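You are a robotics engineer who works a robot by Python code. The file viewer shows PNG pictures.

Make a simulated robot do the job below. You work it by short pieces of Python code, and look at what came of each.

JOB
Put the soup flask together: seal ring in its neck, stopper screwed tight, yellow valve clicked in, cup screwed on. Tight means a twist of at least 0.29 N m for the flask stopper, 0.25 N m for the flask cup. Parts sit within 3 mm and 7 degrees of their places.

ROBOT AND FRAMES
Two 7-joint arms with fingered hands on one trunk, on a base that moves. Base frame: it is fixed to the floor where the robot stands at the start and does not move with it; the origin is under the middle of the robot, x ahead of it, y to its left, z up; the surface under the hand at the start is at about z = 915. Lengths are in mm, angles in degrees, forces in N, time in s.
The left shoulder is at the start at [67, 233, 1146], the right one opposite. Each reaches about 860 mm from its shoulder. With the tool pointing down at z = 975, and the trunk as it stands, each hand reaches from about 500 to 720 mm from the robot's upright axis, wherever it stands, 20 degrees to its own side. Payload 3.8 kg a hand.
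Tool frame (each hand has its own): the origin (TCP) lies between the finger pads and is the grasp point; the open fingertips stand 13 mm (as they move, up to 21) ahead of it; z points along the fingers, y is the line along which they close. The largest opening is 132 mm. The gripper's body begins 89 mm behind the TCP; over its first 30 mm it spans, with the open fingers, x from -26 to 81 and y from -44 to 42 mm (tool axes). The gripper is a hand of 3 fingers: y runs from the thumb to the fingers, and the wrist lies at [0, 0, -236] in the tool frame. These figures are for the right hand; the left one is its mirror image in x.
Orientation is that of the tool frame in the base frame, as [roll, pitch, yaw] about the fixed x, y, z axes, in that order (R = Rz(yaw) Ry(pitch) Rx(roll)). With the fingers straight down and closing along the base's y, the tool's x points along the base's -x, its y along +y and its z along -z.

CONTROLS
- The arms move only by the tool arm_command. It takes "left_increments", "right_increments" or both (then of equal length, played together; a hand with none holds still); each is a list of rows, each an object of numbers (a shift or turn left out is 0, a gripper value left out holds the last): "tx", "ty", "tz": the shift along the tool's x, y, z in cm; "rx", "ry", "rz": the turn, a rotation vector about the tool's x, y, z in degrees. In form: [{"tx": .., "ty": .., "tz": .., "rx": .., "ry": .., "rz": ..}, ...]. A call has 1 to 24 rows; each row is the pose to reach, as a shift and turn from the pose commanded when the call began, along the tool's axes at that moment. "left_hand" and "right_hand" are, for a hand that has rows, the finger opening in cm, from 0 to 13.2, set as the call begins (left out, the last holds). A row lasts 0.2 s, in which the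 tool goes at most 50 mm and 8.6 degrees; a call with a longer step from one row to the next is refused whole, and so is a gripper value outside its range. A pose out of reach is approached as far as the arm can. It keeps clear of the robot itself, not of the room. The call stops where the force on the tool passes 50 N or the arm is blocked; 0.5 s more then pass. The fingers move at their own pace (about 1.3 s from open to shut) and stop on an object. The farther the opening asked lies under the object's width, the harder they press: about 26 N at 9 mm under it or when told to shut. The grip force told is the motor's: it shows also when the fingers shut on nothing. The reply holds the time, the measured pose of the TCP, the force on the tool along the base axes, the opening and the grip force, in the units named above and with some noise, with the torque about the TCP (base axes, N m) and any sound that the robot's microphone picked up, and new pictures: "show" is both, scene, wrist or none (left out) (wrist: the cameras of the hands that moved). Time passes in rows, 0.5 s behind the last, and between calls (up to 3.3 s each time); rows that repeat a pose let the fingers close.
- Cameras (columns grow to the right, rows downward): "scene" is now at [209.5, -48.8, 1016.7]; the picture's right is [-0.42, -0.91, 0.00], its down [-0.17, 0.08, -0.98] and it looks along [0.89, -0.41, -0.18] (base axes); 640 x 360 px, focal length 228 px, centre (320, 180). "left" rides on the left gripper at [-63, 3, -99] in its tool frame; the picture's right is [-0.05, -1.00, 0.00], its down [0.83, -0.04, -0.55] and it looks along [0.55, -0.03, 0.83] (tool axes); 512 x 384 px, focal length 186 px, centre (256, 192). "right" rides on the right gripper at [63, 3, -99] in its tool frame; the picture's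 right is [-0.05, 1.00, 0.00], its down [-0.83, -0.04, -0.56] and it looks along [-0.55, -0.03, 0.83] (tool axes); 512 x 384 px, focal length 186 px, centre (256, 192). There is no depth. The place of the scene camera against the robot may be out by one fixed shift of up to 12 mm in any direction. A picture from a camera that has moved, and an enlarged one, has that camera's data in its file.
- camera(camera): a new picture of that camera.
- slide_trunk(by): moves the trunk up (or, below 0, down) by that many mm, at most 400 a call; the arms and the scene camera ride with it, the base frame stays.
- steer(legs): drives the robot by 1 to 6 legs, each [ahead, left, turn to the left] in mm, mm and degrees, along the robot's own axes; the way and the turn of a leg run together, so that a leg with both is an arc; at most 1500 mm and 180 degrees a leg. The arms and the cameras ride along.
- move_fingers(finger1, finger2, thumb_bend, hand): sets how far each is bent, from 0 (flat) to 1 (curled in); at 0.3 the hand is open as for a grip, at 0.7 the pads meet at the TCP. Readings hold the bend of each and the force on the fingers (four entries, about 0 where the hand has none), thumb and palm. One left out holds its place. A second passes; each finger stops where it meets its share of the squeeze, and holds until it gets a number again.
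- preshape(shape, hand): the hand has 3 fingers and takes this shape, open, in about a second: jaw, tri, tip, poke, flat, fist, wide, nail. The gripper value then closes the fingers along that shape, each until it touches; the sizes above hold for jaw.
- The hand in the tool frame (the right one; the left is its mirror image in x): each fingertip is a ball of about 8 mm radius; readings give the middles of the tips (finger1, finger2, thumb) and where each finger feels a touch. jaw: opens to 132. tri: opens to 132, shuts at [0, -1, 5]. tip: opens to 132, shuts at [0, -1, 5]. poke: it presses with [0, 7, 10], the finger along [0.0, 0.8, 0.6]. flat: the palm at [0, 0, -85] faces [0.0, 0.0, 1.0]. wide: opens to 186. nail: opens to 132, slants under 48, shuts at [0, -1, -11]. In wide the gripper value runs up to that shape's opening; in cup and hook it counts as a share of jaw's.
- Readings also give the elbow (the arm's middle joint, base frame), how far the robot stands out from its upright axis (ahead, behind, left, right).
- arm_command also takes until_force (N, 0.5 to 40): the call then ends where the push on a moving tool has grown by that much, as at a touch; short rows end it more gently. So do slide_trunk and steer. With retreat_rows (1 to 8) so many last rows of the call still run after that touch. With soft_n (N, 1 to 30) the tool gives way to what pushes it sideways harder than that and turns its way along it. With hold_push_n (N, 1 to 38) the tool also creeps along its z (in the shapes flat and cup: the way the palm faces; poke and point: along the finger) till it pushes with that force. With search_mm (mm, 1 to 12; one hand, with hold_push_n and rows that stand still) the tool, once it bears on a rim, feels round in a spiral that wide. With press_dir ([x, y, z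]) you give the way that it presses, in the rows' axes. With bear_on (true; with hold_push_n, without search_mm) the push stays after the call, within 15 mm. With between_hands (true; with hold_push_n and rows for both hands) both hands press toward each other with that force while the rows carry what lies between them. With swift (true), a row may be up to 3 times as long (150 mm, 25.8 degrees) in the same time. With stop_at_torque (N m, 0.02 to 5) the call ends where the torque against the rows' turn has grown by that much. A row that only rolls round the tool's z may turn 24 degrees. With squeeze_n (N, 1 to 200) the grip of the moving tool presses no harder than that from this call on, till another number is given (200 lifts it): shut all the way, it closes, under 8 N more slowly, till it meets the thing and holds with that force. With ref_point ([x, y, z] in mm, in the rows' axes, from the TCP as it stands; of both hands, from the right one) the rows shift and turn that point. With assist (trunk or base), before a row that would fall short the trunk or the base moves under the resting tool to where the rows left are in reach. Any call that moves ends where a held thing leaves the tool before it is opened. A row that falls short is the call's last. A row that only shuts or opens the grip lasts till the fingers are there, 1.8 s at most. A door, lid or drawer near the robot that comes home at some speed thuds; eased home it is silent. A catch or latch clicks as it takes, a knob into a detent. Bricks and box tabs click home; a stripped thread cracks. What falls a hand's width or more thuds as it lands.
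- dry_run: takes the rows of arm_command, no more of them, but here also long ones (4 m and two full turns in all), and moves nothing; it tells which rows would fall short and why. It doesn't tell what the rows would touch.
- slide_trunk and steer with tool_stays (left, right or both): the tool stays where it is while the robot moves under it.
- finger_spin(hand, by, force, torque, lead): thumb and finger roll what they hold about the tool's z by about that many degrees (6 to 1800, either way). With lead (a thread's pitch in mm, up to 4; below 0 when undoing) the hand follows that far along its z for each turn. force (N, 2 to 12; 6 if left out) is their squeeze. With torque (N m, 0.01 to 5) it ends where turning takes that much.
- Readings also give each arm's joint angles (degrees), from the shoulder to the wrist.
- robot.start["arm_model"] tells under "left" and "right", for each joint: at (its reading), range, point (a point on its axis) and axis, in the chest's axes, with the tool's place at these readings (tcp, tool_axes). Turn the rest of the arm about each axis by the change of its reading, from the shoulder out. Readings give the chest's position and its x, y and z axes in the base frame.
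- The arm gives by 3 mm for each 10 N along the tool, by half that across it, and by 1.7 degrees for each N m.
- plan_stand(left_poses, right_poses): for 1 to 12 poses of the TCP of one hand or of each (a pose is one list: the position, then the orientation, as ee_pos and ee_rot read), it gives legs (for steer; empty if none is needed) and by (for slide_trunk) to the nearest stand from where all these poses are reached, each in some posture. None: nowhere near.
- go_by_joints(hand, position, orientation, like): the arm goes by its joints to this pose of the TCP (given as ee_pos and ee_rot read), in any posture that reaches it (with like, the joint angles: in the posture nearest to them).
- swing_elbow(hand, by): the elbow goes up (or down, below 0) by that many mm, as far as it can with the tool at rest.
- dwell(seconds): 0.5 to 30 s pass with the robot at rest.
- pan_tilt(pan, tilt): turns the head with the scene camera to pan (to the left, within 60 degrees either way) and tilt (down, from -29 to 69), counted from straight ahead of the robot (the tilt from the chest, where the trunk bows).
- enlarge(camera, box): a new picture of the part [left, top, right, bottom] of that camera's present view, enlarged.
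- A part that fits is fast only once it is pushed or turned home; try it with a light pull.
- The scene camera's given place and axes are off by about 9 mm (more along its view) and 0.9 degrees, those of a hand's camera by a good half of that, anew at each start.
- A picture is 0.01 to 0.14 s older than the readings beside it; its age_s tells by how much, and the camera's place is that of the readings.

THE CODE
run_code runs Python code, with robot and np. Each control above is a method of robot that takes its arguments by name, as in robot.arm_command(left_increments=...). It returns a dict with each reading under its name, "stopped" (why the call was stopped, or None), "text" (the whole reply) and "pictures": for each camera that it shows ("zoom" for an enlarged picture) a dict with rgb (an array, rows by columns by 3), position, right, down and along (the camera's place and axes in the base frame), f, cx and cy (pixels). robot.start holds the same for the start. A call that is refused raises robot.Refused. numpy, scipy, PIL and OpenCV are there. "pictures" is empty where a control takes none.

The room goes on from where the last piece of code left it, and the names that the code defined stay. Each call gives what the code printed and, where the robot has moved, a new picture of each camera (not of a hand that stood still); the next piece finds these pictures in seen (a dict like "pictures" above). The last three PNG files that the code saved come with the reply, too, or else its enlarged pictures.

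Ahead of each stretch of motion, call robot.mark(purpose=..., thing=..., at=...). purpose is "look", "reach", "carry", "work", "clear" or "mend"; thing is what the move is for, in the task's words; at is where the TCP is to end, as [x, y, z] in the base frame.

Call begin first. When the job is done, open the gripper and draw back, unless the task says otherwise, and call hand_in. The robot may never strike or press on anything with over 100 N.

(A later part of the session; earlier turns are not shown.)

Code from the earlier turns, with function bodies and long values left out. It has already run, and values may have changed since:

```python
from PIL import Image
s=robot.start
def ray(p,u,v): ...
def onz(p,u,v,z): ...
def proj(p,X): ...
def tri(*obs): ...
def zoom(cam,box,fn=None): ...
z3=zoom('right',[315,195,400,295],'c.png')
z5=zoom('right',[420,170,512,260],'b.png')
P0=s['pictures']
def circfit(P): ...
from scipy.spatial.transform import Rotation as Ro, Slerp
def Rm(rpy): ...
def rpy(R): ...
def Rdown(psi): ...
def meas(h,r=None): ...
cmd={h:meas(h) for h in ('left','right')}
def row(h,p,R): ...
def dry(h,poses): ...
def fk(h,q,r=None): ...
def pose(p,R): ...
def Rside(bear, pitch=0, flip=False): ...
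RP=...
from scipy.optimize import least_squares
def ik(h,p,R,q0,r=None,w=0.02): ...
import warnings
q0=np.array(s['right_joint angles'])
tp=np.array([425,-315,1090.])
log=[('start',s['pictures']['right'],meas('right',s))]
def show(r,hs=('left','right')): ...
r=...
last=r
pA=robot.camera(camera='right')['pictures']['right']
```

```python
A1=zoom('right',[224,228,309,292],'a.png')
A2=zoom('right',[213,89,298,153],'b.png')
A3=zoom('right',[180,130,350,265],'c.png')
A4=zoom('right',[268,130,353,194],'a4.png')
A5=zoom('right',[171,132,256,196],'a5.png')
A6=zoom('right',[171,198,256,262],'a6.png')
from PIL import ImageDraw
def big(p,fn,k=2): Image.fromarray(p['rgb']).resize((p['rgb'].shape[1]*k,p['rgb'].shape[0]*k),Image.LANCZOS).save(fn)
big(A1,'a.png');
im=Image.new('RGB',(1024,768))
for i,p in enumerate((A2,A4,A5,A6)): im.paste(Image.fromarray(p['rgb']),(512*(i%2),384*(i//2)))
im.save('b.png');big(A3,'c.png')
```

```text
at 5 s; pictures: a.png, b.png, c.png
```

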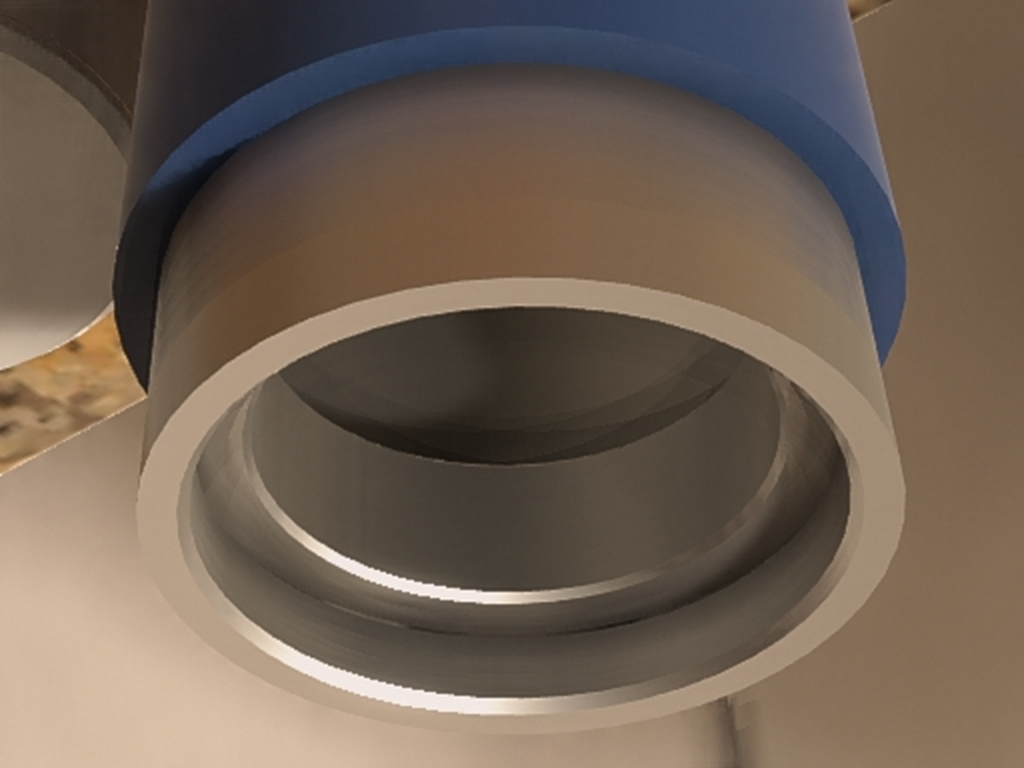

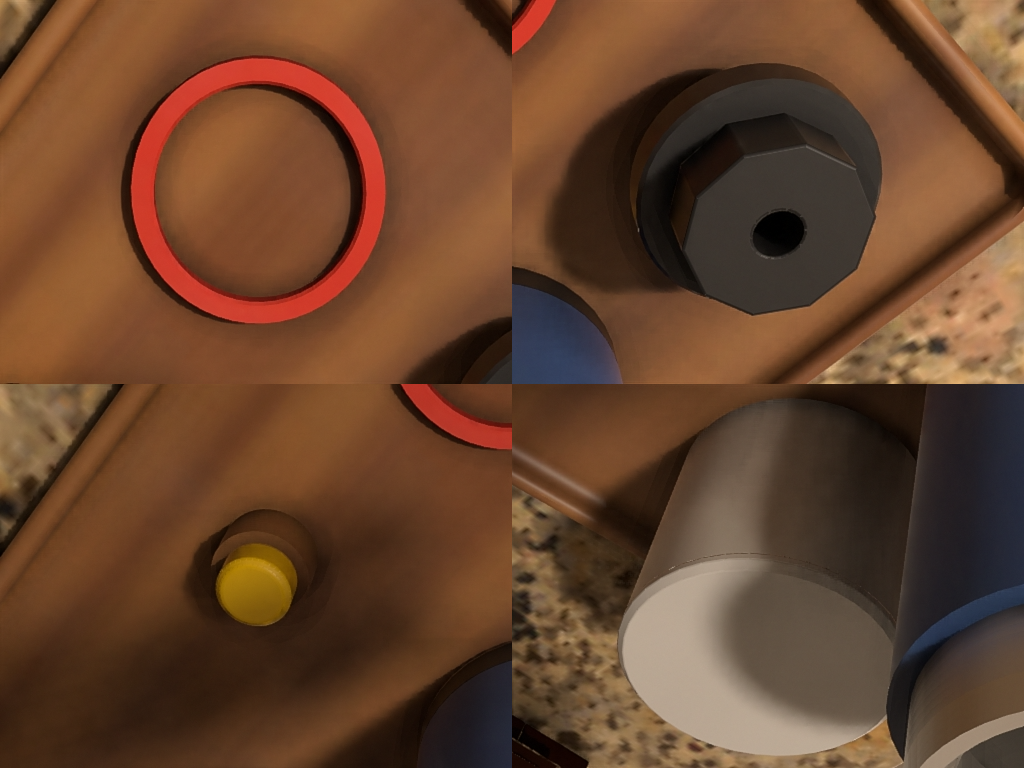

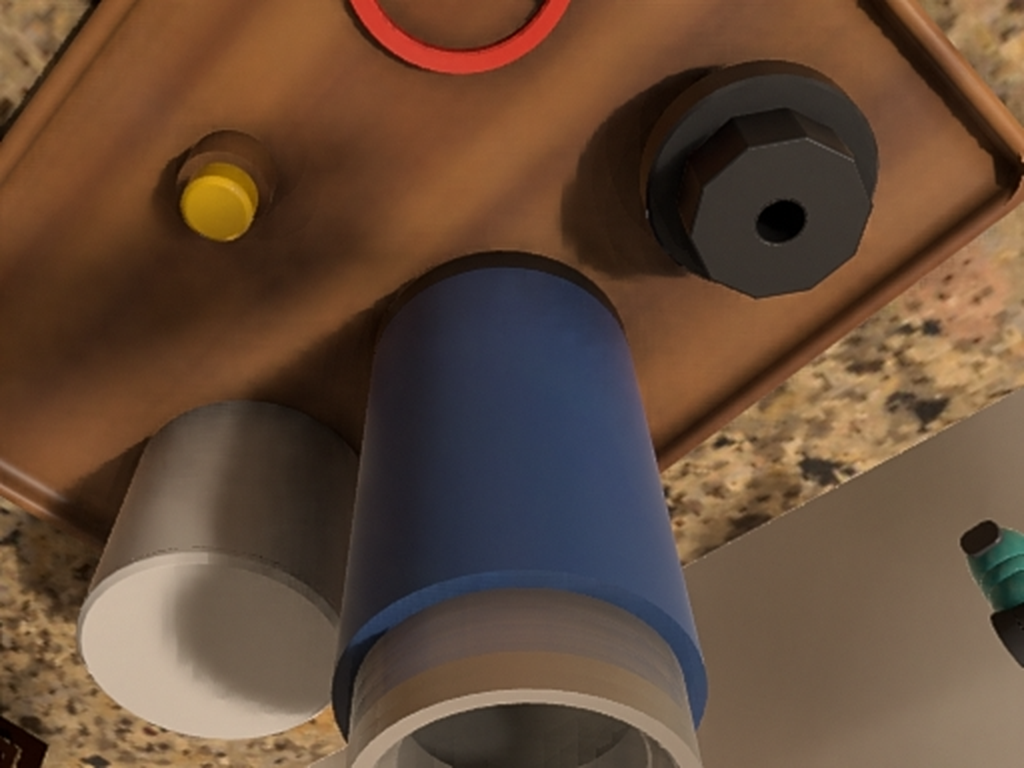

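```python
import cv2
def camR(p): return np.c_[p['right'],p['down'],p['along']]
for n,p,(tp_,tR) in log:
    print(n,(tR.T@(p['position']-tp_)).round(2),(tR.T@camR(p)).round(4).tolist())
def rect(p,z,x0,y0,w,h,res=1.0):
    xs,ys=np.meshgrid(x0+np.arange(w)*res,y0+np.arange(h)*res)
    X=np.stack([xs,ys,np.full_like(xs,z,dtype=float)],-1)
    uv=proj(p,X).astype(np.float32)-0.5
    dep=(X-p['position'])@p['along']
    im=cv2.remap(p['rgb'],uv[...,0],uv[...,1],cv2.INTER_CUBIC)
    ok=(dep>10)&(uv[...,0]>2)&(uv[...,0]<p['rgb'].shape[1]-3)&(uv[...,1]>2)&(uv[...,1]<p['rgb'].shape[0]-3)
    return im,ok
def handmask(im):
    im=im.astype(int);m=(im[...,1]>im[...,0]+3)
    return cv2.dilate(m.astype(np.uint8),np.ones((9,9),np.uint8))>0
def matchplane(p1,p2,z=915,x0=240,y0=-700,w=520,h=620,res=1.0,half=14,srch=14,step=16,thr=0.8,excl=None):
    i1,o1=rect(p1,z,x0,y0,w,h,res);i2,o2=rect(p2,z,x0,y0,w,h,res)
    o1&=~handmask(i1);o2&=~handmask(i2)
    g1=cv2.GaussianBlur(cv2.cvtColor(i1,cv2.COLOR_RGB2GRAY).astype(np.float32),(0,0),1.0);g2=cv2.GaussianBlur(cv2.cvtColor(i2,cv2.COLOR_RGB2GRAY).astype(np.float32),(0,0),1.0)
    out=[];H=half+srch
    for j in range(H,h-H,step):
        for i in range(H,w-H,step):
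            X=np.array([x0+i*res,y0+j*res,z])
            if excl and excl(X): continue
            if not(o1[j-half:j+half+1,i-half:i+half+1].all() and o2[j-half-4:j+half+5,i-half-4:i+half+5].all()):continue
            t=g1[j-half:j+half+1,i-half:i+half+1]
            if t.std()<8: continue
            c=cv2.matchTemplate(g2[j-H:j+H+1,i-H:i+H+1],t,cv2.TM_CCOEFF_NORMED)
            b,a=np.unravel_index(c.argmax(),c.shape)
            if c.max()<thr or a in(0,2*srch) or b in(0,2*srch):continue
            da=0.5*(c[b,a-1]-c[b,a+1])/(c[b,a-1]-2*c[b,a]+c[b,a+1]);db=0.5*(c[b-1,a]-c[b+1,a])/(c[b-1,a]-2*c[b,a]+c[b+1,a])
            X2=X+np.array([a+da-srch,b+db-srch,0])*res
            out.append((proj(p1,X),proj(p2,X2),X,X2-X))
    return out,i1,i2
def notcounter(X): return (335<X[0]<690 and -395<X[1]<-130) or X[1]>-125 or X[0]<285 or X[0]>700 or (440<X[0]<640 and X[1]<-530)
m,i1,i2=matchplane(log[0][1],log[1][1],excl=notcounter)
print(len(m));D=np.array([x[3] for x in m]);print(D.mean(0),D.std(0))
Image.fromarray(np.hstack([i1,i2])).save('a.png')
```

```text
start [ 62.98   3.39 -99.59] [[-0.0487, -0.8294, -0.5565], [0.9988, -0.0398, -0.0281], [0.0012, -0.5572, 0.8304]]
A [ 63.42   1.37 -98.98] [[-0.0543, -0.8282, -0.5577], [0.9985, -0.0453, -0.03], [-0.0004, -0.5586, 0.8295]]
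119
[-5.72916166 -6.73833621  0.        ] [1.42369373 1.09023441 0.        ]
at 5 s; pictures: a.png
```

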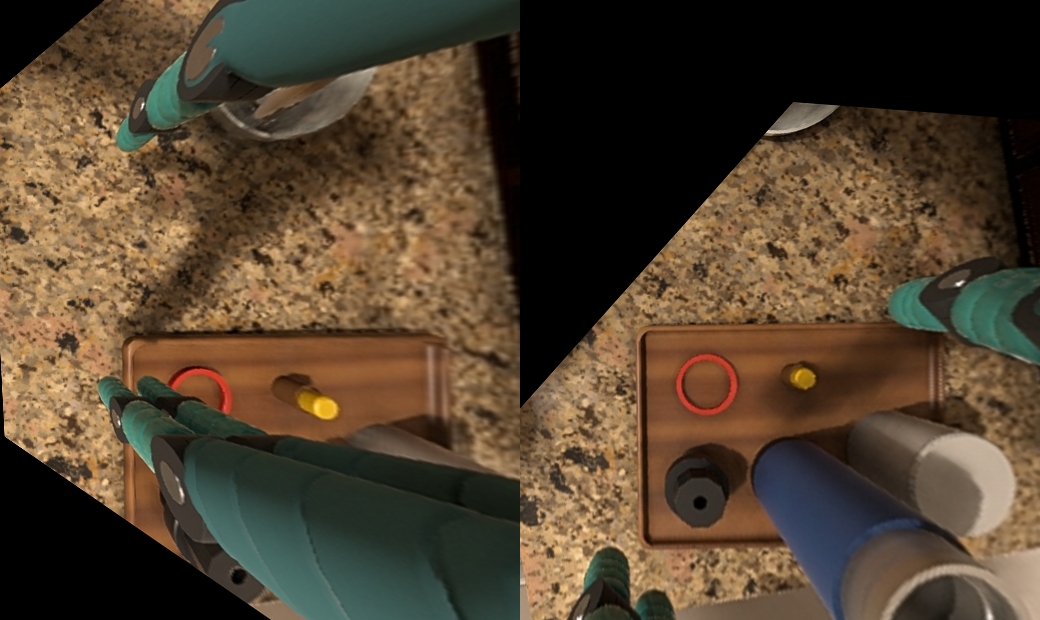

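```python
for i in range(3):
    r=robot.camera(camera='right');p=r['pictures']['right'];print(r['text'],list(r.keys()),p['position'],p['right'],p['down'],p['along'],p['age_s'])
print(pA['position'],pA['along'],pA['right'])
print(seen['right']['position'] if 'right' in seen else None, seen['scene']['position'],seen['scene']['along'])
print(A1['position'],A1['f'],A1['cx'],A1['cy'])
print(fk('right',last['right_joint angles'])[0],rpy(fk('right',last['right_joint angles'])[1]))
```

```text
taken ['stopped', 'text', 'taken', 'pictures'] [ 378.6 -358.8 1189.5] [-0.665   0.7468  0.002 ] [0.6217 0.5521 0.5556] [ 0.4138  0.3707 -0.8315] 0.046
taken ['stopped', 'text', 'taken', 'pictures'] [ 378.6 -358.8 1189.5] [-0.665   0.7468  0.002 ] [0.6217 0.5521 0.5556] [ 0.4138  0.3707 -0.8315] 0.046
taken ['stopped', 'text', 'taken', 'pictures'] [ 378.6 -358.8 1189.5] [-0.665   0.7468  0.002 ] [0.6217 0.5521 0.5556] [ 0.4138  0.3707 -0.8315] 0.046
[ 378.6 -358.8 1189.5] [ 0.4138  0.3707 -0.8315] [-0.665   0.7468  0.002 ]
[ 378.6 -358.8 1189.5] [ 209.4  -48.7 1017.4] [ 0.8946 -0.4083 -0.1814]
[ 378.6 -358.8 1189.5] 1114.1 193.0 -216.0
[ 425.28127809 -315.78332211 1090.92560174] [ 1.79912299e+02 -1.42979413e-01 -1.35293701e+02]
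at 5 s; pictures: none, as the robot has not moved
```

```python
def pts(p,L,k=2,off=(0,0)): return [(p,(u-off[0])/k,(v-off[1])/k) for u,v in L]
def cf(L,z): return circfit([onz(p,u,v,z) for p,u,v in L])
rimO=pts(A1,[(520,277),(137,520),(905,500),(530,733),(300,322),(760,326),(190,402),(865,410),(250,668),(800,665)])
rimI=pts(A1,[(520,306),(178,520),(866,500),(530,715),(300,357),(760,358)])
bore=pts(A1,[(191,520),(851,495),(530,697),(270,640),(780,635)])
sho=pts(A1,[(510,26),(113,295),(906,270),(250,92),(770,85),(150,182),(870,170)])
base=pts(A3,[(505,250),(450,261),(400,291),(560,260),(605,292)])
for zt in (918,921,924):
    print('tray',zt,'base',cf(base,zt))
    print(' ring o',cf(pts(A2,[(260,58),(133,190),(385,190),(258,323),(172,97),(347,97),(172,287),(347,287)],1),zt+4.5),'i',cf(pts(A2,[(260,84),(155,190),(363,190),(258,302)],1),zt+4.5))
for z in (1035,1040,1045,1050): print('shoulder',z,cf(sho,z))
for z in (1055,1060,1065,1070): print('rim',z,cf(rimO,z),cf(rimI,z)[:2],cf(bore,z-1)[:2])
```

```text
tray 918 base (array([ 508.9, -225.4]), np.float64(40.4), array([ 0.1, -0.4,  0.2,  0.3, -0.1]))
 ring o (array([ 424.8, -316.8]), np.float64(29.1), array([ 0.3, -0. , -0.2, -0. , -0.2, -0.1,  0. ,  0.1])) i (array([ 424.7, -317. ]), np.float64(24.0), array([ 0.1, -0.1, -0.1,  0.1]))
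tray 921 base (array([ 507.4, -226.9]), np.float64(40.0), array([ 0.1, -0.4,  0.2,  0.3, -0.1]))
 ring o (array([ 424.3, -317.3]), np.float64(28.8), array([ 0.3, -0. , -0.2, -0. , -0.1, -0.1,  0. ,  0.1])) i (array([ 424.2, -317.5]), np.float64(23.7), array([ 0.1, -0.1, -0.1,  0.1]))
tray 924 base (array([ 506. , -228.3]), np.float64(39.5), array([ 0.1, -0.4,  0.2,  0.2, -0.1]))
 ring o (array([ 423.8, -317.8]), np.float64(28.4), array([ 0.3, -0. , -0.2, -0. , -0.1, -0.1,  0. ,  0.1])) i (array([ 423.7, -317.9]), np.float64(23.5), array([ 0.1, -0.1, -0.1,  0.1]))
shoulder 1035 (array([ 518.1, -216.7]), np.float64(42.3), array([-0. , -0.1,  0.1,  0.2, -0.1, -0. , -0. ]))
shoulder 1040 (array([ 513.6, -221.3]), np.float64(40.9), array([-0. , -0.1,  0.1,  0.2, -0.1, -0. , -0. ]))
shoulder 1045 (array([ 509.1, -225.9]), np.float64(39.5), array([-0. , -0.1,  0.1,  0.2, -0.1, -0. , -0. ]))
shoulder 1050 (array([ 504.6, -230.5]), np.float64(38.2), array([-0. , -0.1,  0.1,  0.2, -0.1, -0. , -0. ]))
rim 1055 (array([ 524.4, -210.2]), np.float64(38.9), array([ 0.3,  0.2, -0. , -0.2,  0.5, -0.3, -0.1, -0.8, -0.7,  1. ])) (array([ 524.3, -210.3]), np.float64(35.0)) (array([ 524.3, -209.8]), np.float64(33.9))
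rim 1060 (array([ 518.9, -215.7]), np.float64(37.4), array([ 0.3,  0.2, -0. , -0.2,  0.5, -0.3, -0.1, -0.8, -0.6,  1. ])) (array([ 518.9, -215.8]), np.float64(33.7)) (array([ 518.9, -215.3]), np.float64(32.7))
rim 1065 (array([ 513.5, -221.3]), np.float64(36.0), array([ 0.3,  0.2, -0. , -0.2,  0.5, -0.3, -0.1, -0.8, -0.6,  1. ])) (array([ 513.5, -221.3]), np.float64(32.4)) (array([ 513.6, -220.8]), np.float64(31.4))
rim 1070 (array([ 508.1, -226.8]), np.float64(34.5), array([ 0.3,  0.2, -0. , -0.2,  0.5, -0.3, -0.1, -0.7, -0.6,  0.9])) (array([ 508.1, -226.9]), np.float64(31.1)) (array([ 508.2, -226.3]), np.float64(30.2))
at 5 s; pictures: none, as the robot has not moved
```

```python
C=np.array([507.6,-227.2])
def rad(L,z,C): return np.round([np.linalg.norm(onz(p,u,v,z)[:2]-C) for p,u,v in L],1)
for z in (1066,1064,1063,1062,1060):
    print(z,'corner',rad(pts(A1,[(520,636),(300,594),(700,598)]),z,C),'ledge inner top',rad(pts(A1,[(510,604),(232,440),(797,430),(350,573)]),z,C),'throat',rad(pts(A1,[(510,591),(245,440),(780,430)]),z-1,C))
for z in (1050,1046,1042,1040): print(z,'throat bottom',rad(pts(A1,[(505,463),(350,430),(670,425)]),z,C))
stopT=pts(A4,[(747,153),(803,146),(857,170),(876,216),(858,269),(810,305),(754,315),(706,294),(684,248),(697,192)],1,(512,0))
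flange=pts(A4,[(770,78),(638,215),(882,180),(690,110),(845,105),(660,268)],1,(512,0))
flangeB=pts(A4,[(770,63),(632,190),(690,93),(830,80)],1,(512,0))
for z in (960,965,970): print('knob top',z,cf(stopT,z)[:2],onz(A4,779-512,233,z).round(1),cf(pts(A4,[(753,234),(806,232),(780,208),(778,258)],1,(512,0)),z)[:2])
for z in (935,940,945,950): print('flange',z,cf(flange,z)[:2],cf(flangeB,z)[:2])
cupT=pts(A6,[(740,570),(624,650),(780,755),(680,730),(850,740),(660,585),(840,600)],1,(512,384))
cupE=pts(A6,[(740,555),(618,650),(660,572),(840,586),(890,630)],1,(512,384))
cupB=pts(A6,[(785,399),(715,422),(860,411),(910,448),(698,440)],1,(512,384))
print('cup base',cf(cupB,921))
for z in (980,985,990,995): print('cup top',z,cf(cupT,z)[:2],cf(cupE,z-2)[:2])
print('valve top',tri((A5,254,592-384),(z3,236,319)), 'holder',cf(pts(A5,[(266,510),(225,530),(305,530),(316,560)],1,(0,384)),921))
```

```text
1066 corner [24.7 26.9 25.7] ledge inner top [19.2 27.  26.  21. ] throat [18.6 25.6 24.4]
1064 corner [28.1 29.2 28.4] ledge inner top [22.5 26.6 25.8 23.3] throat [21.9 25.4 24.4]
1063 corner [29.8 30.5 29.8] ledge inner top [24.1 26.6 25.9 24.5] throat [23.5 25.4 24.5]
1062 corner [31.4 31.7 31.2] ledge inner top [25.8 26.6 26.  25.8] throat [25.1 25.5 24.7]
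1060 corner [34.8 34.3 34.2] ledge inner top [29.  26.9 26.5 28.4] throat [28.4 25.9 25.3]
1050 throat bottom [20.2 21.6 21.6]
1046 throat bottom [26.  25.8 26.2]
1042 throat bottom [31.9 30.6 31.1]
1040 throat bottom [34.8 33.  33.7]
knob top 960 (array([ 413.1, -224.1]), np.float64(21.8)) [ 412.9 -224.1  960. ] (array([ 412.9, -224. ]), np.float64(6.2))
knob top 965 (array([ 412.3, -227.1]), np.float64(21.3)) [ 412.1 -227.   965. ] (array([ 412.1, -226.9]), np.float64(6.1))
knob top 970 (array([ 411.6, -230. ]), np.float64(20.8)) [ 411.4 -230.   970. ] (array([ 411.4, -229.8]), np.float64(6.0))
flange 935 (array([ 413.8, -221.2]), np.float64(29.9)) (array([ 412.2, -225. ]), np.float64(29.7))
flange 940 (array([ 413.1, -223.9]), np.float64(29.3)) (array([ 411.5, -227.7]), np.float64(29.1))
flange 945 (array([ 412.4, -226.6]), np.float64(28.7)) (array([ 410.9, -230.3]), np.float64(28.5))
flange 950 (array([ 411.7, -229.3]), np.float64(28.1)) (array([ 410.2, -232.9]), np.float64(28.0))
cup base (array([ 600.1, -252.3]), np.float64(39.0), array([-0.2,  0.1,  0.2, -0.1, -0. ]))
cup top 980 (array([ 612.5, -248.8]), np.float64(38.1)) (array([ 610.8, -251.1]), np.float64(38.7))
cup top 985 (array([ 606.9, -251.4]), np.float64(37.2)) (array([ 605.3, -253.7]), np.float64(37.8))
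cup top 990 (array([ 601.3, -254. ]), np.float64(36.3)) (array([ 599.8, -256.2]), np.float64(36.9))
cup top 995 (array([ 595.7, -256.6]), np.float64(35.4)) (array([ 594.3, -258.8]), np.float64(36.0))
valve top (array([ 503.95139577, -324.27604687,  950.75725467]), [2.5894204867218926, 2.5894204867219224]) holder (array([ 510. , -325.7]), np.float64(12.4), array([-0.,  0.,  0., -0.]))
at 5 s; pictures: none, as the robot has not moved
```

```python
from scipy.interpolate import PchipInterpolator
def path(h,wps,vmax=35,wmax=7.5,nmin=2,ease=True):
    """wps: list of (p,R). Smooth path from the commanded pose; returns list of poses."""
    P=[cmd[h][0]]+[np.asarray(w[0],float) for w in wps];Rs=[cmd[h][1]]+[w[1] for w in wps]
    c=[0]
    for i in range(1,len(P)):
        a=Ro.from_matrix(Rs[i-1].T@Rs[i]).magnitude()*180/np.pi
        c.append(c[-1]+max(np.linalg.norm(P[i]-P[i-1])/vmax,a/wmax,1e-3))
    ip=PchipInterpolator(c,np.array(P)) if len(P)>2 else (lambda t:P[0]+(P[1]-P[0])*t/c[-1])
    sl=Slerp(c,Ro.from_matrix(np.array(Rs)))
    n=max(nmin,int(np.ceil(c[-1]))+(1 if ease else 0))
    while True:
        w=np.ones(n)
        if ease and n>2: w[0]=0.55;w[-1]=0.45
        ts=np.minimum(np.cumsum(w)/w.sum()*c[-1],c[-1])
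        out=[(np.array(ip(t)),sl(t).as_matrix()) for t in ts]
        pr=[cmd[h]]+out
        if all(np.linalg.norm(pr[i+1][0]-pr[i][0])<49 and np.degrees(Ro.from_matrix(pr[i][1].T@pr[i+1][1]).magnitude())<8.5 for i in range(n)): return out
        n+=1
def run(poses,opening=None,quiet=False,**kw):
    """poses: {hand:[(p,R)...]}"""
    global last
    a={}
    n=max(len(v) for v in poses.values())
    for h,v in poses.items():
        v=list(v)+[v[-1]]*(n-len(v))
        a[h+'_increments']=[row(h,p,R) for p,R in v]
        if opening and h in opening: a[h+'_hand']=opening[h]/10
    r=robot.arm_command(**a,**kw);last=r
    for h,v in poses.items():
        if r['stopped'] or any(k in kw for k in('hold_push_n','soft_n','search_mm')) or any('short' in k for k in r): cmd[h]=meas(h,r)
        else: cmd[h]=(np.array(v[-1][0],float),v[-1][1])
    if not quiet: show(r,tuple(poses))
    return r
def snap(name,h='right'):
    p=robot.camera(camera=h)['pictures'][h];log.append((name,p,meas(h),cmd[h]));return p
pp=path('right',[([425,-317,985],Rdown(75))])
dry('right',pp)
r=run({'right':pp},{'right':70})
print(r['right_fingertips'])
pB=snap('B')
```

```text
every row is in reach
right fingertips at the last pose, as now bent (base frame): [[350.0, -309.0, 980.0], [357.0, -286.0, 980.0], [497.0, -336.0, 981.0]]
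t 6.3 stopped: None
right [424.7, -317.2, 986.3] [180.0, 0.0, -104.8] F [-0.1, 0.5, 0.6] M [0.02, 0.0, 0.01] open 65.5 grip 0.2 q [102.3, 93.2, -71.4, 116.9, -75.0, 89.5, 62.7]
   right joints allow a turn about the tool's z of : [110.0, -230.0]
[[12.0, 39.0, 4.3], [-11.2, 38.8, 4.6], [-0.5, -42.8, 4.3]]
at 6 s; pictures: scene, right
```

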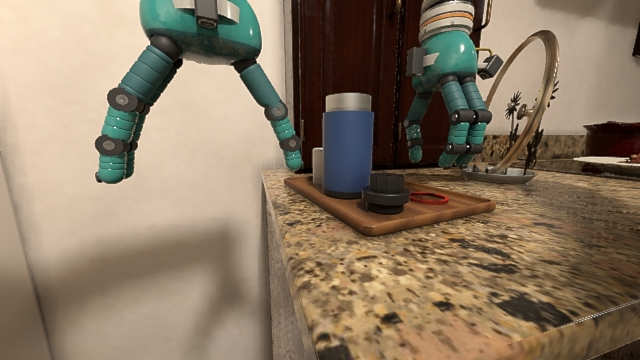

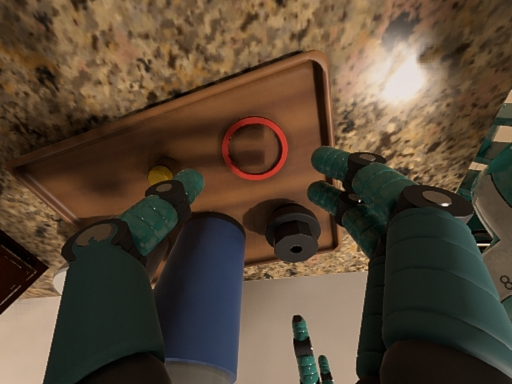

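```python
S1=zoom('scene',[340,60,540,210],'a.png');big(S1,'a.png')
B0=zoom('right',[60,90,460,390]);big(B0,'b.png')
B1=zoom('right',[205,110,305,185]);B2=zoom('right',[245,193,345,268]);B3=zoom('right',[125,145,225,220]);B4=zoom('right',[290,135,390,210])
def quad(L,fn):
    im=Image.new('RGB',(1024,768))
    for i,p in enumerate(L): im.paste(Image.fromarray(p['rgb']),(512*(i%2),384*(i//2)))
    im.save(fn)
quad((B1,B2,B3,B4),'c.png')
tp_,tR=meas('right');print((tR.T@(pB['position']-tp_)).round(2),(tR.T@camR(pB)).round(4).tolist(),pB['age_s'],pB['position'])
```

```text
Traceback (most recent call last):
  File "code17", line 3, in <module>
    B0=zoom('right',[60,90,460,390]);big(B0,'b.png')
  File "code2", line 17, in zoom
    r=robot.enlarge(camera=cam,box=box);p=r['pictures']['zoom']
Refused: 390 is not a number from 0 to 384
at 6 s; pictures: a.png
```

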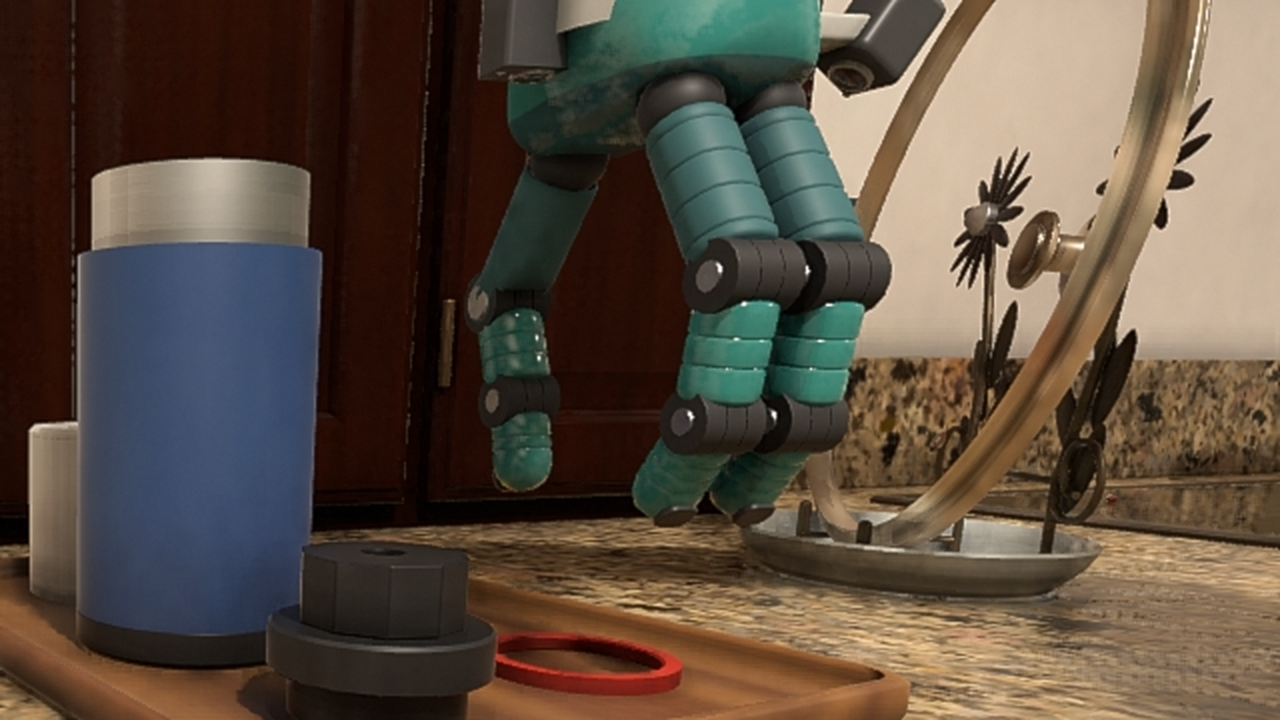

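```python
B0=zoom('right',[60,84,460,384]);big(B0,'b.png')
B1=zoom('right',[205,110,305,185]);B2=zoom('right',[245,193,345,268]);B3=zoom('right',[125,145,225,220]);B4=zoom('right',[290,135,390,210])
def quad(L,fn):
    im=Image.new('RGB',(1024,768))
    for i,p in enumerate(L): im.paste(Image.fromarray(p['rgb']),(512*(i%2),384*(i//2)))
    im.save(fn)
quad((B1,B2,B3,B4),'c.png')
tp_,tR=meas('right');print((tR.T@(pB['position']-tp_)).round(2),(tR.T@camR(pB)).round(4).tolist(),pB['age_s'],pB['position'])
print(last['text'])
```

```text
[ 63.3    2.72 -98.  ] [[-0.0534, -0.8309, -0.5538], [0.9986, -0.0437, -0.0309], [0.0015, -0.5547, 0.8321]] 0.03 [ 405.9 -377.7 1084.3]
time: 6.3
left_ee_pos: [438.0, -39.4, 987.6]
left_ee_rot: [-179.9, 0.0, -179.9]
left_ft_force: [0.0, -0.4, -0.2]
left_moment: [0.02, 0.0, -0.01]
left_opening: 131.9
left_finger_force: 0.1
left_shape: jaw
left_bend: [0.3, 0.3, 0.3]
left_finger forces: [0.0, 0.0, 0.0, 0.1, 0.0, 0.0]
left_fingertips: [[-12.5, 73.9, 5.3], [12.1, 74.2, 4.9], [0.6, -75.3, 3.4]]
left_joint angles: [131.1, 36.2, -91.4, 93.9, -66.4, 78.2, -8.9]
left_elbow: [365.1, 245.6, 1271.1]
right_ee_pos: [424.7, -317.2, 986.3]
right_ee_rot: [180.0, 0.0, -104.8]
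right_ft_force: [-0.1, 0.5, 0.6]
right_moment: [0.02, 0.0, 0.01]
right_opening: 65.5
right_finger_force: 0.2
right_shape: jaw
right_bend: [0.51, 0.51, 0.5]
right_finger forces: [0.0, 0.0, 0.0, 0.0, 0.1, 0.0]
right_fingertips: [[12.0, 39.0, 4.3], [-11.2, 38.8, 4.6], [-0.5, -42.8, 4.3]]
right_joint angles: [102.3, 93.2, -71.4, 116.9, -75.0, 89.5, 62.7]
right_elbow: [204.2, -518.7, 1216.9]
right joints allow a turn about the tool's z of: [110.0, -230.0]
trunk travel left (down, up): [-425.0, 57.0]
robot x, y, heading: [-0.9, 1.6, 0.1]
stands out: [525.0, 280.0, 314.0, 592.0]
chest position: [22.9, -0.5, 1129.8]
chest axes: [[0.9401, 0.0, -0.3409], [0.0, 1.0, 0.0], [0.3409, 0.0, 0.9401]]
head pan, tilt: [-24.5, 10.5]
at 6 s; pictures: b.png, c.png
```

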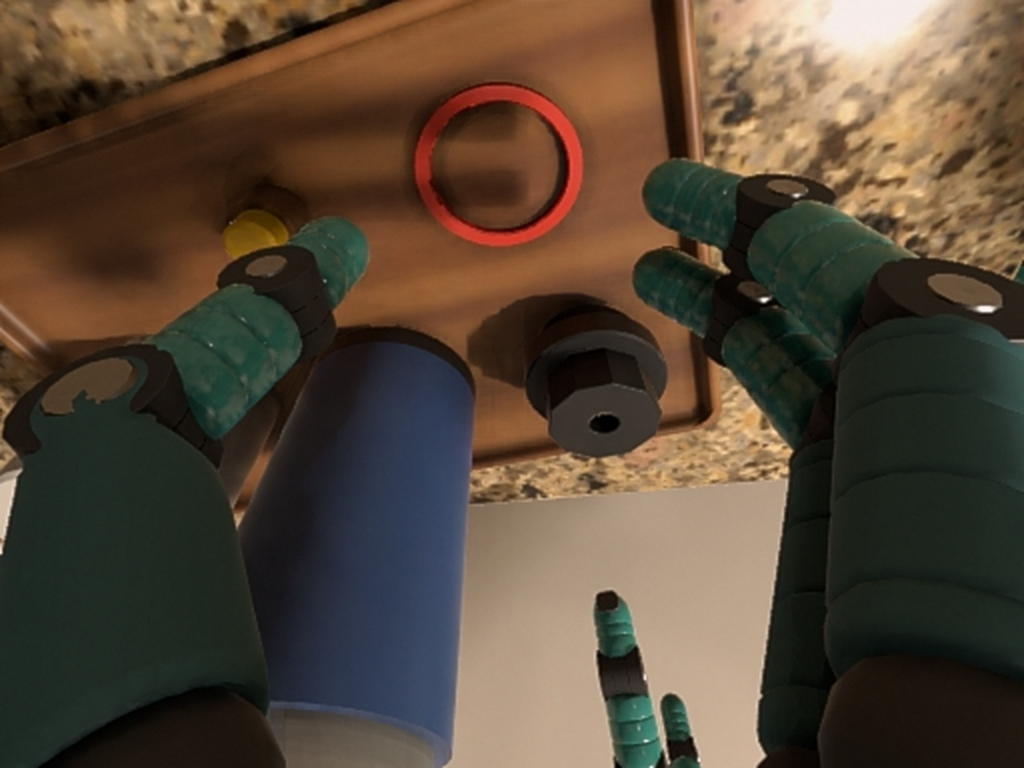

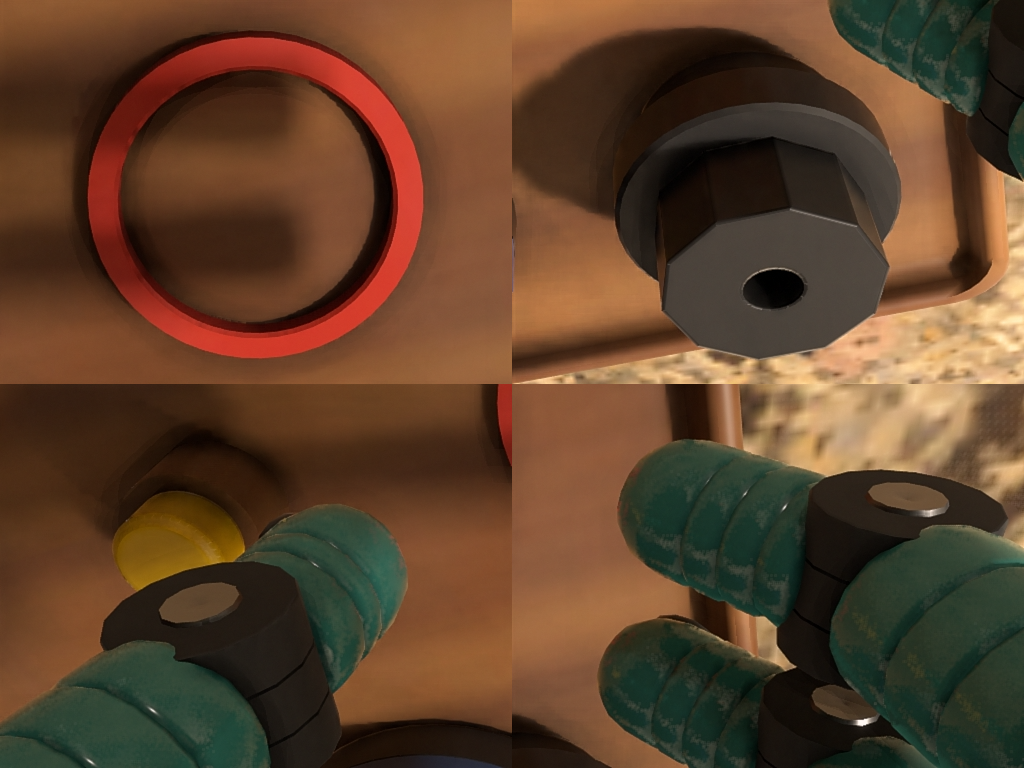

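```python
def mkcam(p,pos,R):
    q=dict(p);q['position']=pos;q['right']=R[:,0];q['down']=R[:,1];q['along']=R[:,2];return q
views=[dict(name=l[0],p=l[1],tp=l[2][0],tR=l[2][1]) for l in log]
M={}
def addmatch(i,j,**kw):
    a=views[i].get('c',views[i]['p']);b=views[j].get('c',views[j]['p'])
    m,_,_=matchplane(a,b,excl=notcounter,**kw);M[i,j]=(np.array([x[0] for x in m]),np.array([x[1] for x in m]));return len(m)
print(addmatch(0,1,step=12),addmatch(0,2,step=12),addmatch(1,2,step=12))
def backz(c,uv,z):
    d=c['along'][None]+np.outer((uv[:,0]-c['cx'])/c['f'],c['right'])+np.outer((uv[:,1]-c['cy'])/c['f'],c['down'])
    return c['position']+d*((z-c['position'][2])/d[:,2])[:,None]
t0=np.array([63.2,2.6,-99.]);Rc0=Ro.from_matrix(np.array([v['tR'].T@camR(v['p']) for v in views])).mean().as_matrix()
def bundle(zprior=(915,3),sp=0.5,sr=0.12):
    n=len(views)
    def cams(x):
        t=t0+x[:3];Rc=Rc0@Ro.from_rotvec(np.radians(x[3:6])).as_matrix();out=[]
        for i,v in enumerate(views):
            e=x[7+6*i:13+6*i];tR=Ro.from_rotvec(np.radians(e[3:])).as_matrix()@v['tR']
            out.append(mkcam(v['p'],v['tp']+e[:3]+tR@t,tR@Rc))
        return out,t,Rc
    def f(x):
        cs,_,_=cams(x);res=[x[:3]/4,x[3:6]/0.6,[(x[6]+915-zprior[0])/zprior[1]]]
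        for i in range(n): e=x[7+6*i:13+6*i];res+=[e[:3]/sp,e[3:]/sr]
        for (i,j),(a,b) in M.items():
            if len(a)==0: continue
            d=(proj(cs[j],backz(cs[i],a,915+x[6]))-b).ravel()/0.4
            res.append(d/np.sqrt(1+(d/2)**2))
        return np.concatenate(res)
    o=least_squares(f,np.zeros(7+6*n),x_scale=1.0)
    cs,t,Rc=cams(o.x);cov=np.linalg.inv(o.jac.T@o.jac)
    for v,c in zip(views,cs): v['c']=c
    print('mount',t.round(2),'drot',o.x[3:6].round(2),'z',round(915+o.x[6],2),'sd',np.sqrt(np.diag(cov))[:7].round(2),'rms px',round(np.sqrt(np.mean(o.fun[7+6*n:]**2))*0.4,3))
    print(o.x[7:].reshape(-1,6).round(2))
    return t,Rc,915+o.x[6]
mt,mR,zc=bundle()
print(addmatch(0,1,step=12,srch=6),addmatch(0,2,step=12,srch=6),addmatch(1,2,step=12,srch=6))
mt,mR,zc=bundle()
```

```text
197 22 33
mount [ 58.31   1.62 -95.4 ] drot [-0.19 -0.06 -0.31] z 917.04 sd [1.1  0.84 2.49 0.11 0.26 0.34 2.43] rms px 0.149
[[-0.03  0.07  0.34  0.04 -0.01  0.07]
 [ 0.23 -0.22  0.18  0.02 -0.05 -0.07]
 [-0.2   0.15 -0.58 -0.07 -0.01  0.02]]
174 13 23
mount [ 58.23   1.52 -95.39] drot [-0.15 -0.05 -0.32] z 917.06 sd [1.11 0.85 2.49 0.11 0.27 0.34 2.43] rms px 0.131
[[-0.01  0.09  0.43  0.01 -0.03  0.08]
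 [ 0.22 -0.28  0.22  0.05 -0.05 -0.07]
 [-0.21  0.19 -0.7  -0.1   0.01  0.  ]]
at 6 s; pictures: none, as the robot has not moved
```

```python
def recam(z,c): return mkcam(z,c['position'],camR(c))
def camat(p,tp,tR): return mkcam(p,tp+tR@mt,tR@mR)
def circ3(c,r,n=(0,0,1),N=90):
    n=np.array(n,float);n/=np.linalg.norm(n);a=np.cross(n,[1,0,0] if abs(n[0])<0.9 else [0,1,0]);a/=np.linalg.norm(a);b=np.cross(n,a)
    t=np.linspace(0,2*np.pi,N);return np.array(c)+r*(np.outer(np.cos(t),a)+np.outer(np.sin(t),b))
def sph(cam,c,r):
    d=np.array(c)-cam['position'];L=np.linalg.norm(d);return circ3(c-d*(r/L)**2,r*np.sqrt(1-(r/L)**2),d)
def over(p,curves,k=2,col=(255,255,0)):
    im=Image.fromarray(p['rgb']).resize((p['rgb'].shape[1]*k,p['rgb'].shape[0]*k),Image.LANCZOS);d=ImageDraw.Draw(im)
    for c in curves:
        uv=proj(p,c)*k
        for u,v in uv: d.ellipse([u-1,v-1,u+1,v+1],fill=col)
    return im
tp_,tR=meas('right');tips=[tp_+tR@np.array(t) for t in last['right_fingertips']]
for fn,z in (('a.png',B3),('b.png',B4)):
    c=camat(z,tp_,tR);over(c,[sph(c,t,8) for t in tips]).save(fn)
cS,cA,cB=[v['c'] for v in views]
print('hole',tri((recam(A4,cA),779-512,233),(recam(B2,cB),774-512,288),(recam(z5,cS),441,292)))
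print('valve top',tri((recam(A5,cA),254,592-384),(recam(z3,cS),236,319)))
rA=pts(recam(A2,cA),[(260,58),(133,190),(385,190),(258,323),(172,97),(347,97),(172,287),(347,287)],1)
rB=pts(recam(B1,cB),[(256,37),(89,195),(424,195),(256,358),(140,81),(374,83),(138,311),(374,310)],1)
rS=pts(recam(z3,cS),[(204,118),(212,88),(240,60),(285,37),(215,148),(245,166),(280,170),(318,164)],1)
for z in (922,925,928,931): print(z,cf(rA,z)[:2],cf(rB,z)[:2],cf(rS,z)[:2])
B5=zoom('right',[280,40,370,160]);big(B5,'c.png')
```

```text
hole (array([ 415.43477305, -227.34105563,  967.01116753]), [0.13636806128776424, 0.05286221141837267, 0.09050150858117541])
valve top (array([ 511.75317718, -322.19515228,  944.3587251 ]), [0.3070836142513187, 0.30708361425139075])
922 (array([ 429.1, -314.2]), np.float64(28.8)) (array([ 428.8, -313.2]), np.float64(29.3)) (array([ 433.8, -310.5]), np.float64(29.6))
925 (array([ 428.5, -314.7]), np.float64(28.5)) (array([ 428.4, -314.3]), np.float64(28.8)) (array([ 430.9, -312.9]), np.float64(29.0))
928 (array([ 428. , -315.2]), np.float64(28.1)) (array([ 428. , -315.4]), np.float64(28.2)) (array([ 428. , -315.2]), np.float64(28.5))
931 (array([ 427.5, -315.6]), np.float64(27.8)) (array([ 427.6, -316.5]), np.float64(27.7)) (array([ 425.1, -317.5]), np.float64(27.9))
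at 6 s; pictures: a.png, b.png, c.png
```

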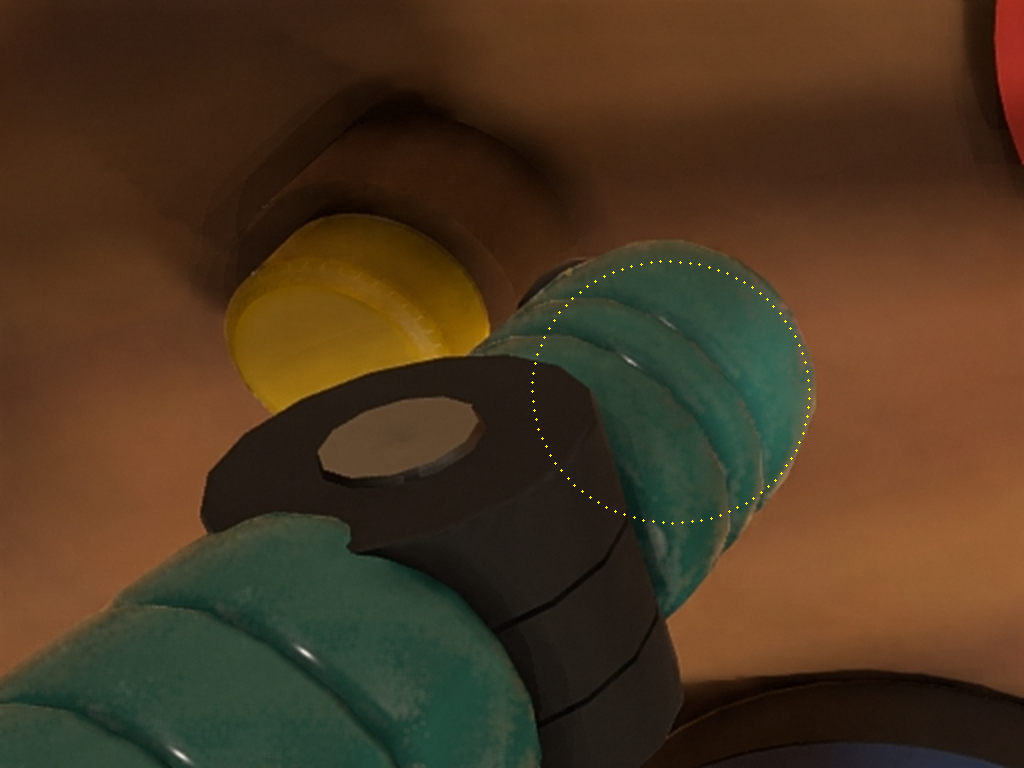

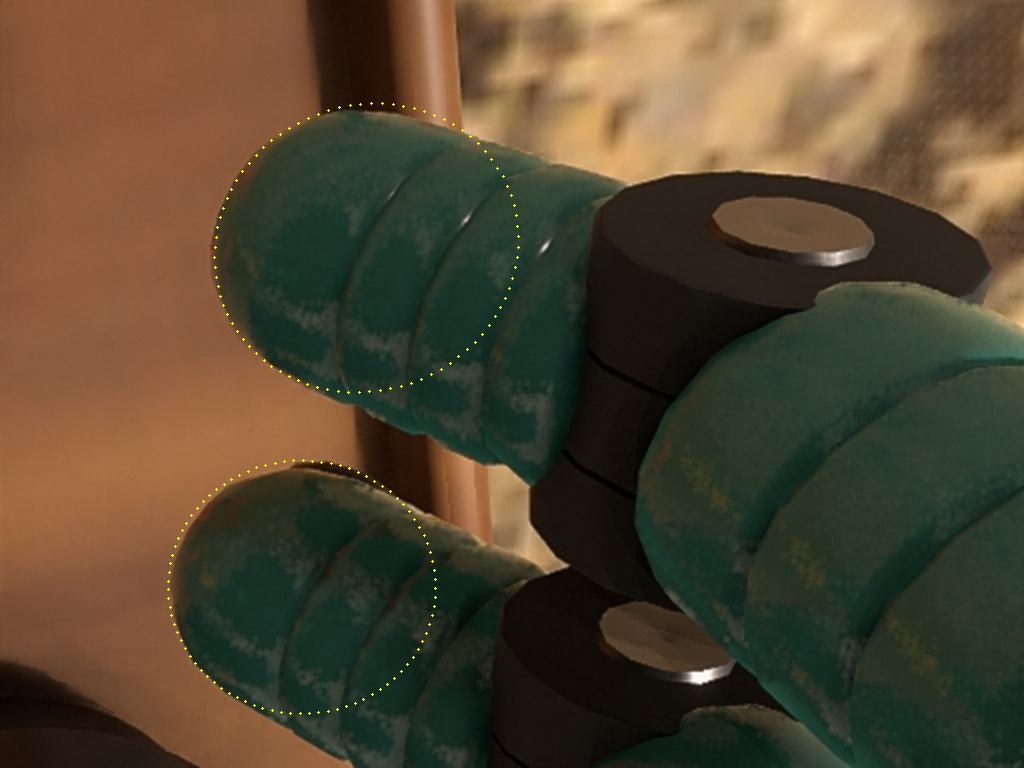

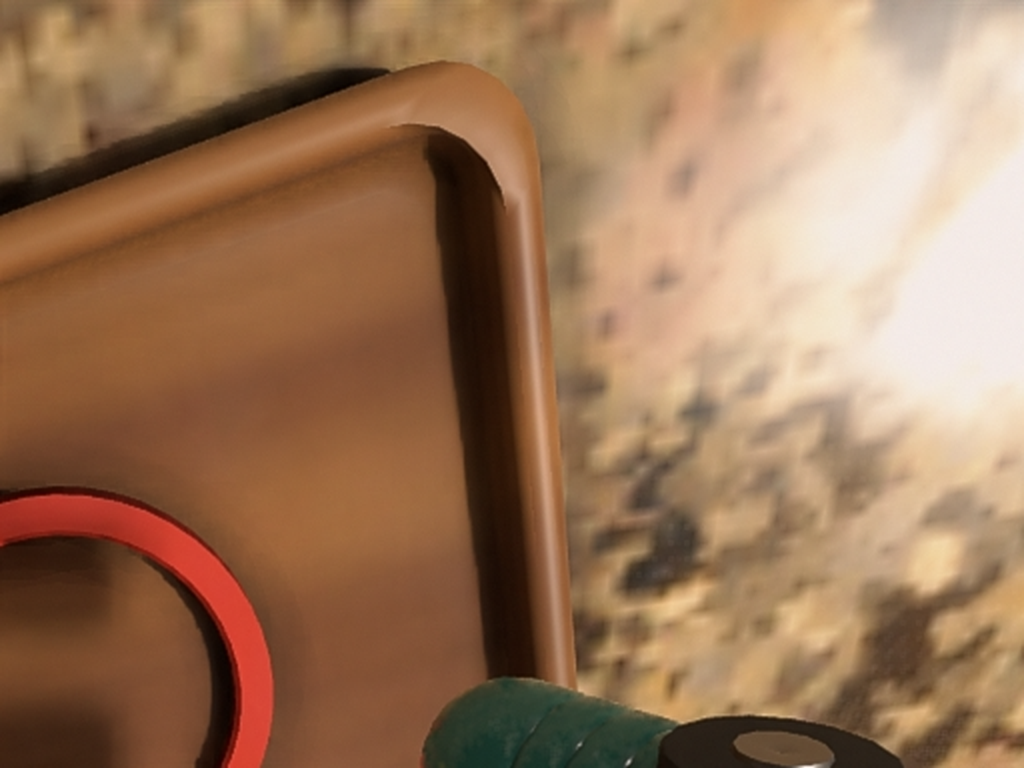

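```python
R75=Rdown(75)
pp=[(np.array([425+2.1*min(1,(i+1)/3),-317+1.9*min(1,(i+1)/3),z]),R75) for i,z in enumerate([972,958,946,941,939,937.5,936,934.5,933,931.5])]
r=run({'right':pp},until_force=2.5)
print(r['right_fingertips'],r['right_finger forces'])
print(r['text'][:300])
pC=snap('C')
C1=zoom('right',[156,115,356,265]);big(C1,'a.png')
S2=zoom('scene',[370,150,480,215]);big(S2,'b.png')
```

```text
t 9.7 stopped: stopped in row 10 (right hand): the force on the tool changed by as much as was asked; the commanded pose now lies on the row's line, as far along as the tool got
right [426.9, -314.5, 935.2] [-180.0, 0.0, -104.9] F [0.6, 0.0, 0.1] M [0.0, -0.01, -0.02] open 70.0 grip 0.1 q [97.6, 91.9, -73.9, 118.5, -79.9, 83.4, 64.0]
   right joints allow a turn about the tool's z of : [100.0, -230.0]
   stopped in row 10 (right hand) : the force on the tool changed by as much as was asked; the commanded pose now lies on the row's line, as far along as the tool got
[[12.1, 42.6, 4.9], [-11.6, 42.8, 5.4], [0.2, -43.8, 3.9]] [0.2, 0.2, 0.0, 0.0, 0.0, 0.0]
time: 9.7
left_ee_pos: [437.9, -39.4, 988.1]
left_ee_rot: [-179.9, 0.1, -179.9]
left_ft_force: [0.4, 0.2, -0.4]
left_moment: [0.0, -0.04, 0.0]
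left_opening: 131.9
left_finger_force: 0.1
left_shape: jaw
left_bend: [0.3, 0.3, 0.3]
left_finger forces: [0.1, 0.0, 0.1, 0.1, 0.0, 0.1]
left_fingertips: [[-
at 10 s; pictures: scene, right, a.png, b.png
```

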